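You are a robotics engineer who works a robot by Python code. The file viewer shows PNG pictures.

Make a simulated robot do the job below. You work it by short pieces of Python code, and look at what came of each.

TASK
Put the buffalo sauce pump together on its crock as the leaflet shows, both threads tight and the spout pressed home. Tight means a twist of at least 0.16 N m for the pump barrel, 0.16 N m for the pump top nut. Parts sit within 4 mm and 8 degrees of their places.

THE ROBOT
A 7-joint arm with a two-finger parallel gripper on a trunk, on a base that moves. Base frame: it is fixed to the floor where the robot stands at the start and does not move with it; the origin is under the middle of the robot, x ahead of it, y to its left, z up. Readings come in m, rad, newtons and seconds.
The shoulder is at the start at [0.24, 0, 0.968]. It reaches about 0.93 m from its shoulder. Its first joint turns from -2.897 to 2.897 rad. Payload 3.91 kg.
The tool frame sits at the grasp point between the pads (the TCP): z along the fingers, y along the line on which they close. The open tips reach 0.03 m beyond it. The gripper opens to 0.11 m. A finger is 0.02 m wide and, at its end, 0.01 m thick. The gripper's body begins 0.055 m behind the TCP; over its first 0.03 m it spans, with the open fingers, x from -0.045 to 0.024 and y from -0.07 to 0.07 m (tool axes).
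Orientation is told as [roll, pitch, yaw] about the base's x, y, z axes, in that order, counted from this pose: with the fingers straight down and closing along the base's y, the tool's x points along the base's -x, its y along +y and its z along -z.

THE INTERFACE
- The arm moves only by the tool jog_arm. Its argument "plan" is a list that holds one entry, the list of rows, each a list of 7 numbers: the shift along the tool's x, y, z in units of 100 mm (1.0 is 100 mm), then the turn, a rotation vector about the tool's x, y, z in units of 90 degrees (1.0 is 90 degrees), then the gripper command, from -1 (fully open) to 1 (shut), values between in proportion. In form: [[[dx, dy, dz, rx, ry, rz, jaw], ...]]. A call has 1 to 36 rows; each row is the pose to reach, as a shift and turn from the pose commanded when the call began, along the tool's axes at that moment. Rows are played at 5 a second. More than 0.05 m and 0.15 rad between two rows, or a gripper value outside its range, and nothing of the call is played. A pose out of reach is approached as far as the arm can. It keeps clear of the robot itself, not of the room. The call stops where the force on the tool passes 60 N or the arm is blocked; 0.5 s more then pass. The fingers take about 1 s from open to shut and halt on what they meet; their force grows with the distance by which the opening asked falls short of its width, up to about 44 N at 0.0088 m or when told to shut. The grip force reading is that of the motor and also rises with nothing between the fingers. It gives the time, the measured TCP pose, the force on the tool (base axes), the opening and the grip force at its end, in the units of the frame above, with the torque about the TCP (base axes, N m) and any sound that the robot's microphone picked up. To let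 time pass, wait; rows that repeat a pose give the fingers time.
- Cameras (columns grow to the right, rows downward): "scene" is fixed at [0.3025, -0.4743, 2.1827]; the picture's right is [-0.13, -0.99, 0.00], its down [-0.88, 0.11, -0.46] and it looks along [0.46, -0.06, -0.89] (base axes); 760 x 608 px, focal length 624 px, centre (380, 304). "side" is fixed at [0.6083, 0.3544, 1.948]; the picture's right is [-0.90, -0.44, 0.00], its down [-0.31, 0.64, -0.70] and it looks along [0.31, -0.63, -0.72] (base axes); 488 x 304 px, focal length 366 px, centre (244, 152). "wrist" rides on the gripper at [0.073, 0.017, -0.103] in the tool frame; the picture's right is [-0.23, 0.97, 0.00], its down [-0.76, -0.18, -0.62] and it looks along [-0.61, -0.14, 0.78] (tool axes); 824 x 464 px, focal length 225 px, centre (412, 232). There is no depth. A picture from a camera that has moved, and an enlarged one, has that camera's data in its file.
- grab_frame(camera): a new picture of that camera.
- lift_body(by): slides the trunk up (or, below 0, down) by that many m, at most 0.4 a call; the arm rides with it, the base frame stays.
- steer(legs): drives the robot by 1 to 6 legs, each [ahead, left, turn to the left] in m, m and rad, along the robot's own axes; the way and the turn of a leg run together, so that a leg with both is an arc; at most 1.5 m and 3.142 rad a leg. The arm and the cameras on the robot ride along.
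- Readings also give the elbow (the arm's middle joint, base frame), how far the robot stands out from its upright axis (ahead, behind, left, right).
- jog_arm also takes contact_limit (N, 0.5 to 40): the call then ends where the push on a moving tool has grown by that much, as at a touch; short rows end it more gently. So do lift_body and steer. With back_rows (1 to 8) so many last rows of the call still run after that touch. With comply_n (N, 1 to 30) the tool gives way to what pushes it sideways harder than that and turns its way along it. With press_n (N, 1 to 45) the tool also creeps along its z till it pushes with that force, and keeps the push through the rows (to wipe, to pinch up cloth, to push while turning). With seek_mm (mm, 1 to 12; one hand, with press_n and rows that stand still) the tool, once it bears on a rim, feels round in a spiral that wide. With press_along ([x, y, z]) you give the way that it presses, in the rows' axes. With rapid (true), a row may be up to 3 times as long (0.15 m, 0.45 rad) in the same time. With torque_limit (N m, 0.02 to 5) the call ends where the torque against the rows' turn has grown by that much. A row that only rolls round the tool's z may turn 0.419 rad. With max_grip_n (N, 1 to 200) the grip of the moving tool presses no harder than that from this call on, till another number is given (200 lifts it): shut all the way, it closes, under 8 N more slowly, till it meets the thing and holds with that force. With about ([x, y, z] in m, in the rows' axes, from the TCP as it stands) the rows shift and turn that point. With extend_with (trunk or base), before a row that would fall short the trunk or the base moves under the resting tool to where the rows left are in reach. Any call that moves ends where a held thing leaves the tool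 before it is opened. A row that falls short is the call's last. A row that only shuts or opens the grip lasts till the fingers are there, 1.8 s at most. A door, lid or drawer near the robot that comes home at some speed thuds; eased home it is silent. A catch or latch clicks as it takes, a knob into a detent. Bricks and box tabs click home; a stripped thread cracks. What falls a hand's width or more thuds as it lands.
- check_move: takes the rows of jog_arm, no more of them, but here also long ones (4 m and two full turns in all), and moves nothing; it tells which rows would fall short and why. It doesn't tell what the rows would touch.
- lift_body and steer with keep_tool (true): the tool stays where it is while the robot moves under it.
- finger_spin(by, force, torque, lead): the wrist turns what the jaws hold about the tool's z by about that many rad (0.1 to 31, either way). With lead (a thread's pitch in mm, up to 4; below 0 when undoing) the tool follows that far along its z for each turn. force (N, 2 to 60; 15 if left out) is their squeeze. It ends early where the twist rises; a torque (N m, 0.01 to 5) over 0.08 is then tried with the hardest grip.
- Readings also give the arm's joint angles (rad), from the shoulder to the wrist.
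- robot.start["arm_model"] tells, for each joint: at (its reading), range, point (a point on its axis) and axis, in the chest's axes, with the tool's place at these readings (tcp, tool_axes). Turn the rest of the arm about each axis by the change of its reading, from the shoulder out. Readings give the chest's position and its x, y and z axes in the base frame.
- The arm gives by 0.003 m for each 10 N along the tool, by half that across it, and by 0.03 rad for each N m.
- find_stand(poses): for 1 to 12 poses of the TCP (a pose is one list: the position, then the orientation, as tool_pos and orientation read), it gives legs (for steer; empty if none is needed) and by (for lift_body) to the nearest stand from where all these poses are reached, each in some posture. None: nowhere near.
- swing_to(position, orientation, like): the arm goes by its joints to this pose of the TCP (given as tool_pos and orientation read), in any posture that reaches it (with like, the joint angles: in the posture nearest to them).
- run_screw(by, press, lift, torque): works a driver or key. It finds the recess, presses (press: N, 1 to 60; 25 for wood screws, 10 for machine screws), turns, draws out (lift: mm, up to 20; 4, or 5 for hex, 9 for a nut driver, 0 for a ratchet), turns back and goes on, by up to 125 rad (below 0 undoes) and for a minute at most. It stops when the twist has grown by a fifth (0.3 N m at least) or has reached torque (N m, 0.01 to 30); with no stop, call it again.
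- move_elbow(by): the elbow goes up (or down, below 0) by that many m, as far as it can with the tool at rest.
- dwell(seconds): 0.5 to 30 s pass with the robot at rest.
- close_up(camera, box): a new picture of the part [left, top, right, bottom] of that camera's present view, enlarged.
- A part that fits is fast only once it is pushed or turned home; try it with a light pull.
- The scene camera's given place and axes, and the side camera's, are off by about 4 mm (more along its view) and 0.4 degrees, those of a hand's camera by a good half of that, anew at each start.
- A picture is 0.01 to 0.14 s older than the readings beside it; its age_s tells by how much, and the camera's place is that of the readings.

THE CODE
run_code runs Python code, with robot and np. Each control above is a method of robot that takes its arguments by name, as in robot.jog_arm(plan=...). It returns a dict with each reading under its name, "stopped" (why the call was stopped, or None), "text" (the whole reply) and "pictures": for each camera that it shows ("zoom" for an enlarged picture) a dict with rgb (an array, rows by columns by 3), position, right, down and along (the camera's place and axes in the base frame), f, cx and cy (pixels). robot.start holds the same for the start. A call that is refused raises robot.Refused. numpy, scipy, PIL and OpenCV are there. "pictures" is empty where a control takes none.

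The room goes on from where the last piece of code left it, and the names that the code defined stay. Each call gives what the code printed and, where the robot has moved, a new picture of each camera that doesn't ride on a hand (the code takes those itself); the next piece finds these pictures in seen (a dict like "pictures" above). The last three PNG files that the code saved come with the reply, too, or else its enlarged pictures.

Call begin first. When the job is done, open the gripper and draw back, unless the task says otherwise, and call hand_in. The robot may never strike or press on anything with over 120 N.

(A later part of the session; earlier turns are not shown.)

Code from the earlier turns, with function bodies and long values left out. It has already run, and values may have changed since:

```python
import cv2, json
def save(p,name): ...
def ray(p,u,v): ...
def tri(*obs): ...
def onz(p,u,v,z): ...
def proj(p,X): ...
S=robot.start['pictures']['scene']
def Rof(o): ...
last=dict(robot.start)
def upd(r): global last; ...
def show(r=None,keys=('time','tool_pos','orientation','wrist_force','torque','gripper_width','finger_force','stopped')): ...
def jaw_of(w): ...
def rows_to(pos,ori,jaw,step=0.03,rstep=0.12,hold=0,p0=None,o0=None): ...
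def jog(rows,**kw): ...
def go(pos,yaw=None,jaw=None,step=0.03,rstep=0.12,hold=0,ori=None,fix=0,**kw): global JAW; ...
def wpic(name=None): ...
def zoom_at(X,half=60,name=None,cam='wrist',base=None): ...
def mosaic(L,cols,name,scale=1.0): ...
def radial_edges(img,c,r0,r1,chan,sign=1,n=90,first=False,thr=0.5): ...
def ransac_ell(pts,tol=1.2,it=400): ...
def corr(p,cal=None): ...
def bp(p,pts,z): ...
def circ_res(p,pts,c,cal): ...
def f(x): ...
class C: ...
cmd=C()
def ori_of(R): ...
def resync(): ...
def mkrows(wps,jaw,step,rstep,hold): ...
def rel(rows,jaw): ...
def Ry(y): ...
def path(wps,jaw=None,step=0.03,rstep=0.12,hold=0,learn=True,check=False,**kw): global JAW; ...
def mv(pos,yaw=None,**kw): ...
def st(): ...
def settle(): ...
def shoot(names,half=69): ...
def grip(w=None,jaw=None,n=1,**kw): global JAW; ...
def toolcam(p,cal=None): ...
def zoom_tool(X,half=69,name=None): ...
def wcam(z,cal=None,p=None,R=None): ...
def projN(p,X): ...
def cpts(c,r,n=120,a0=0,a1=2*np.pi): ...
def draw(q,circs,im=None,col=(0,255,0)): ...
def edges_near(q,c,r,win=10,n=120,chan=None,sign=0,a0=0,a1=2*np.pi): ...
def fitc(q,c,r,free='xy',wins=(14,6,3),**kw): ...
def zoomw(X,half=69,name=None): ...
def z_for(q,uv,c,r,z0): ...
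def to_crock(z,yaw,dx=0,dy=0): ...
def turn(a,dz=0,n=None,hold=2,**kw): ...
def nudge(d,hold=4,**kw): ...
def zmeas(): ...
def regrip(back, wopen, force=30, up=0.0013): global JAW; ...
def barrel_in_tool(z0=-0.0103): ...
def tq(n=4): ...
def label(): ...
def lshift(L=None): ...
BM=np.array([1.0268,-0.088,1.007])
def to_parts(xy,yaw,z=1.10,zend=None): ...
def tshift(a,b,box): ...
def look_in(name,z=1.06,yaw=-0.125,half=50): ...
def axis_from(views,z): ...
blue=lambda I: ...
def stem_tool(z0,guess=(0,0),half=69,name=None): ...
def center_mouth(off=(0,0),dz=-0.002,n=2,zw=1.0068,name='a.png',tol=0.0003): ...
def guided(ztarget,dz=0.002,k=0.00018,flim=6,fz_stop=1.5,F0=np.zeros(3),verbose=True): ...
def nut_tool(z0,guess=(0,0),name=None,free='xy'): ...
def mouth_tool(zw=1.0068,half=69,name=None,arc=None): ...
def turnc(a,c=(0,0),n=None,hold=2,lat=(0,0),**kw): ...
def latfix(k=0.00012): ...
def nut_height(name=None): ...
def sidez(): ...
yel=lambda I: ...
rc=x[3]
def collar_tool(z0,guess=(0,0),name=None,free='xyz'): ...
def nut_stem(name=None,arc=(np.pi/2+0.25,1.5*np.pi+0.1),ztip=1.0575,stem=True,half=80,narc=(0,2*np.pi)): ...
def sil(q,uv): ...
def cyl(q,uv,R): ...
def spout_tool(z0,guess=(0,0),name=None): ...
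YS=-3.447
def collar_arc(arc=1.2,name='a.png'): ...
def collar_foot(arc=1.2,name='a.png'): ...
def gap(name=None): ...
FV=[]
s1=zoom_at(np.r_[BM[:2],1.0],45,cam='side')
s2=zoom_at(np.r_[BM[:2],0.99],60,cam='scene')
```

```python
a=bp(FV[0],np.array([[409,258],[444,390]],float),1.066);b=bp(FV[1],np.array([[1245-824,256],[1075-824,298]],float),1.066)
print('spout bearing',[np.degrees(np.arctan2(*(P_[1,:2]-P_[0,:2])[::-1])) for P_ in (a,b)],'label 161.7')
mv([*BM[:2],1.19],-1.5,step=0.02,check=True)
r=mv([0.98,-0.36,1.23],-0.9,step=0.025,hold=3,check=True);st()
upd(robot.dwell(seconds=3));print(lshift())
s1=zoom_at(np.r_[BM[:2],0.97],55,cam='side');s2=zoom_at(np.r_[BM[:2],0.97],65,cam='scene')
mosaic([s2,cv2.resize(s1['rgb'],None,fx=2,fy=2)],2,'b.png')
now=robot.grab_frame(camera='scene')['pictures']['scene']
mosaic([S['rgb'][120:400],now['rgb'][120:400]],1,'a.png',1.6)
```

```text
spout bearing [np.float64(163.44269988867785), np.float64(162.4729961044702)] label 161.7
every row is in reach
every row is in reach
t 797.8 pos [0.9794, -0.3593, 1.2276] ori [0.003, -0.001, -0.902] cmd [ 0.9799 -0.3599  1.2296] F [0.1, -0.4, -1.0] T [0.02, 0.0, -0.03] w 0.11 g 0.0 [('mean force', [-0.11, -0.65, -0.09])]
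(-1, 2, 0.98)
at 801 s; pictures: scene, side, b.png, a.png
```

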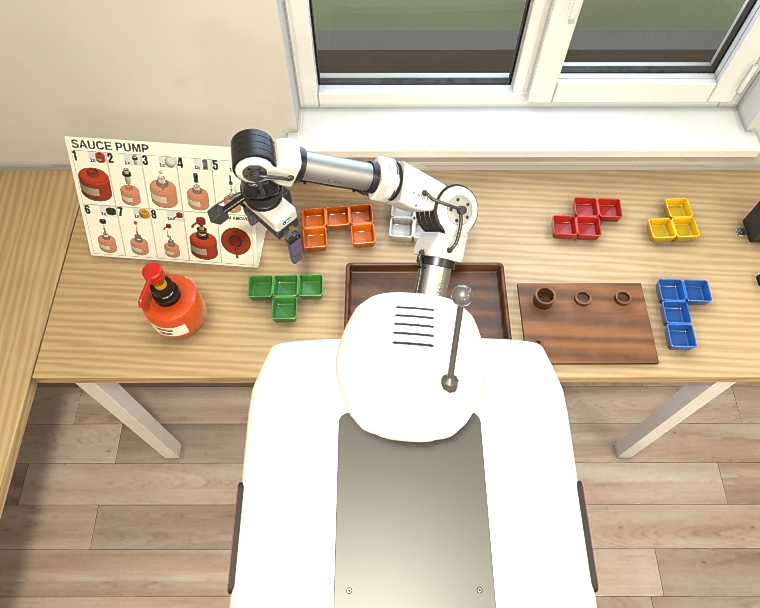

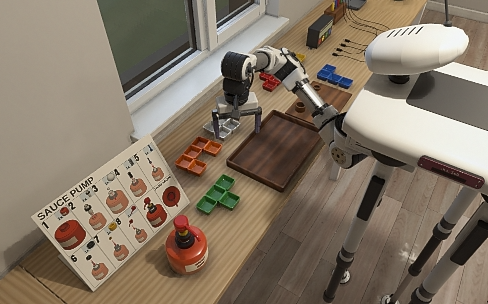

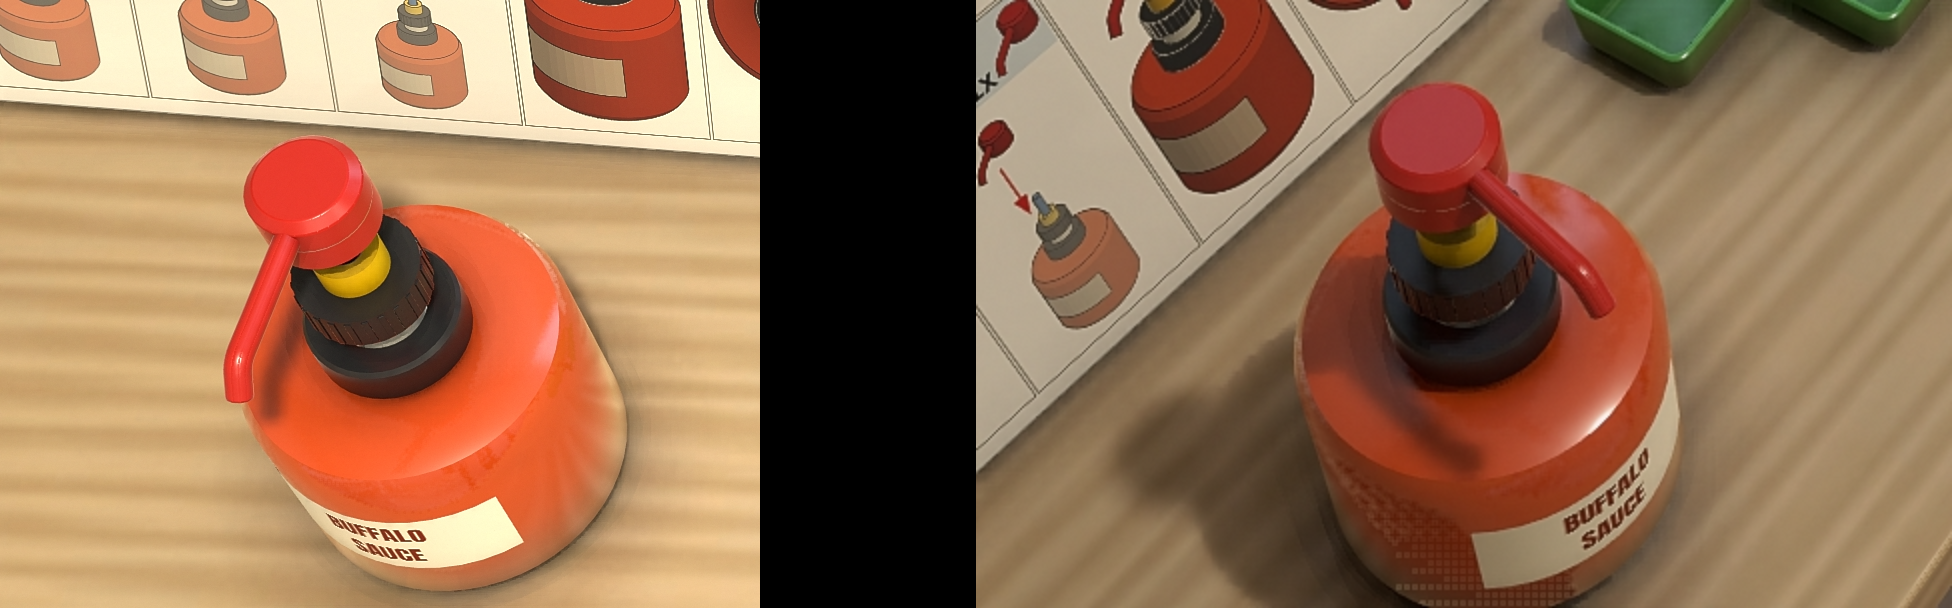

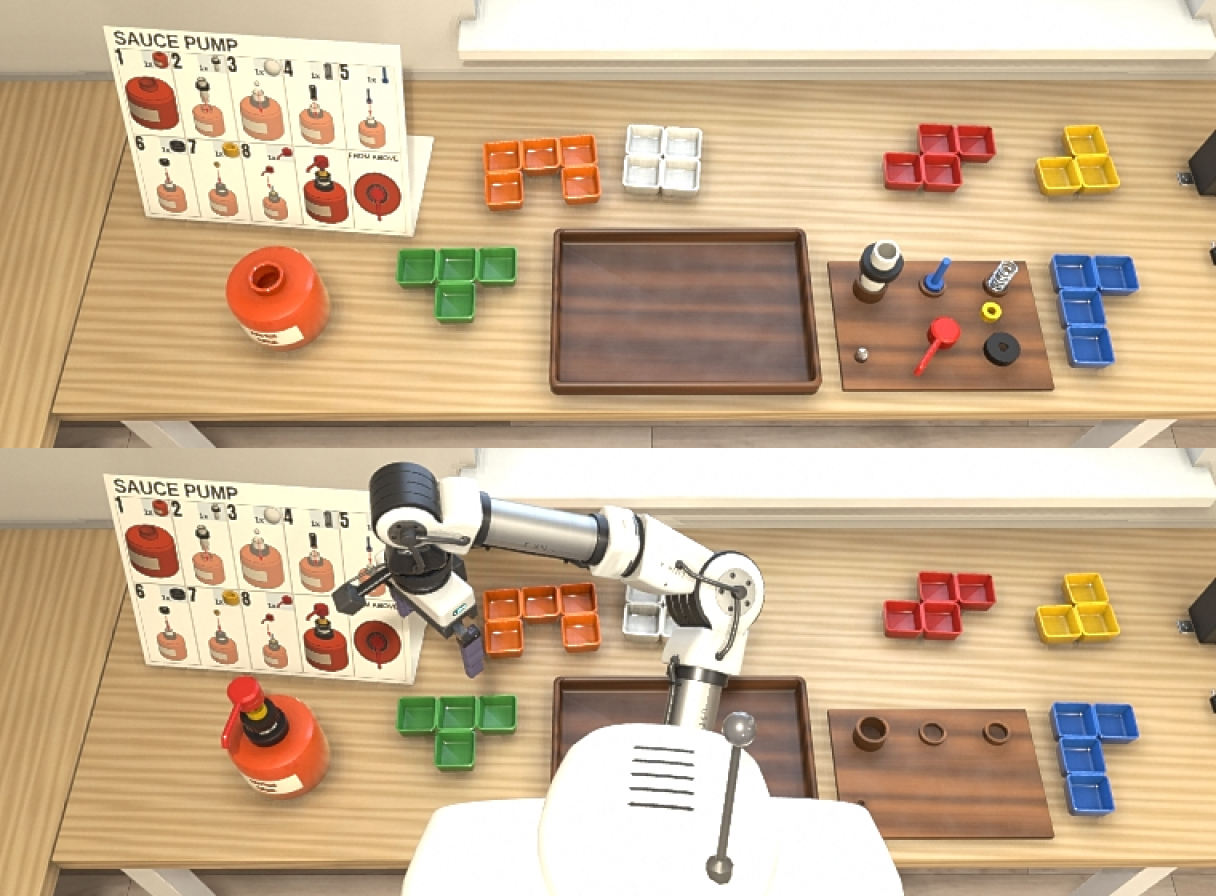

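Request:
hand_in()

```text
Handed in.
```

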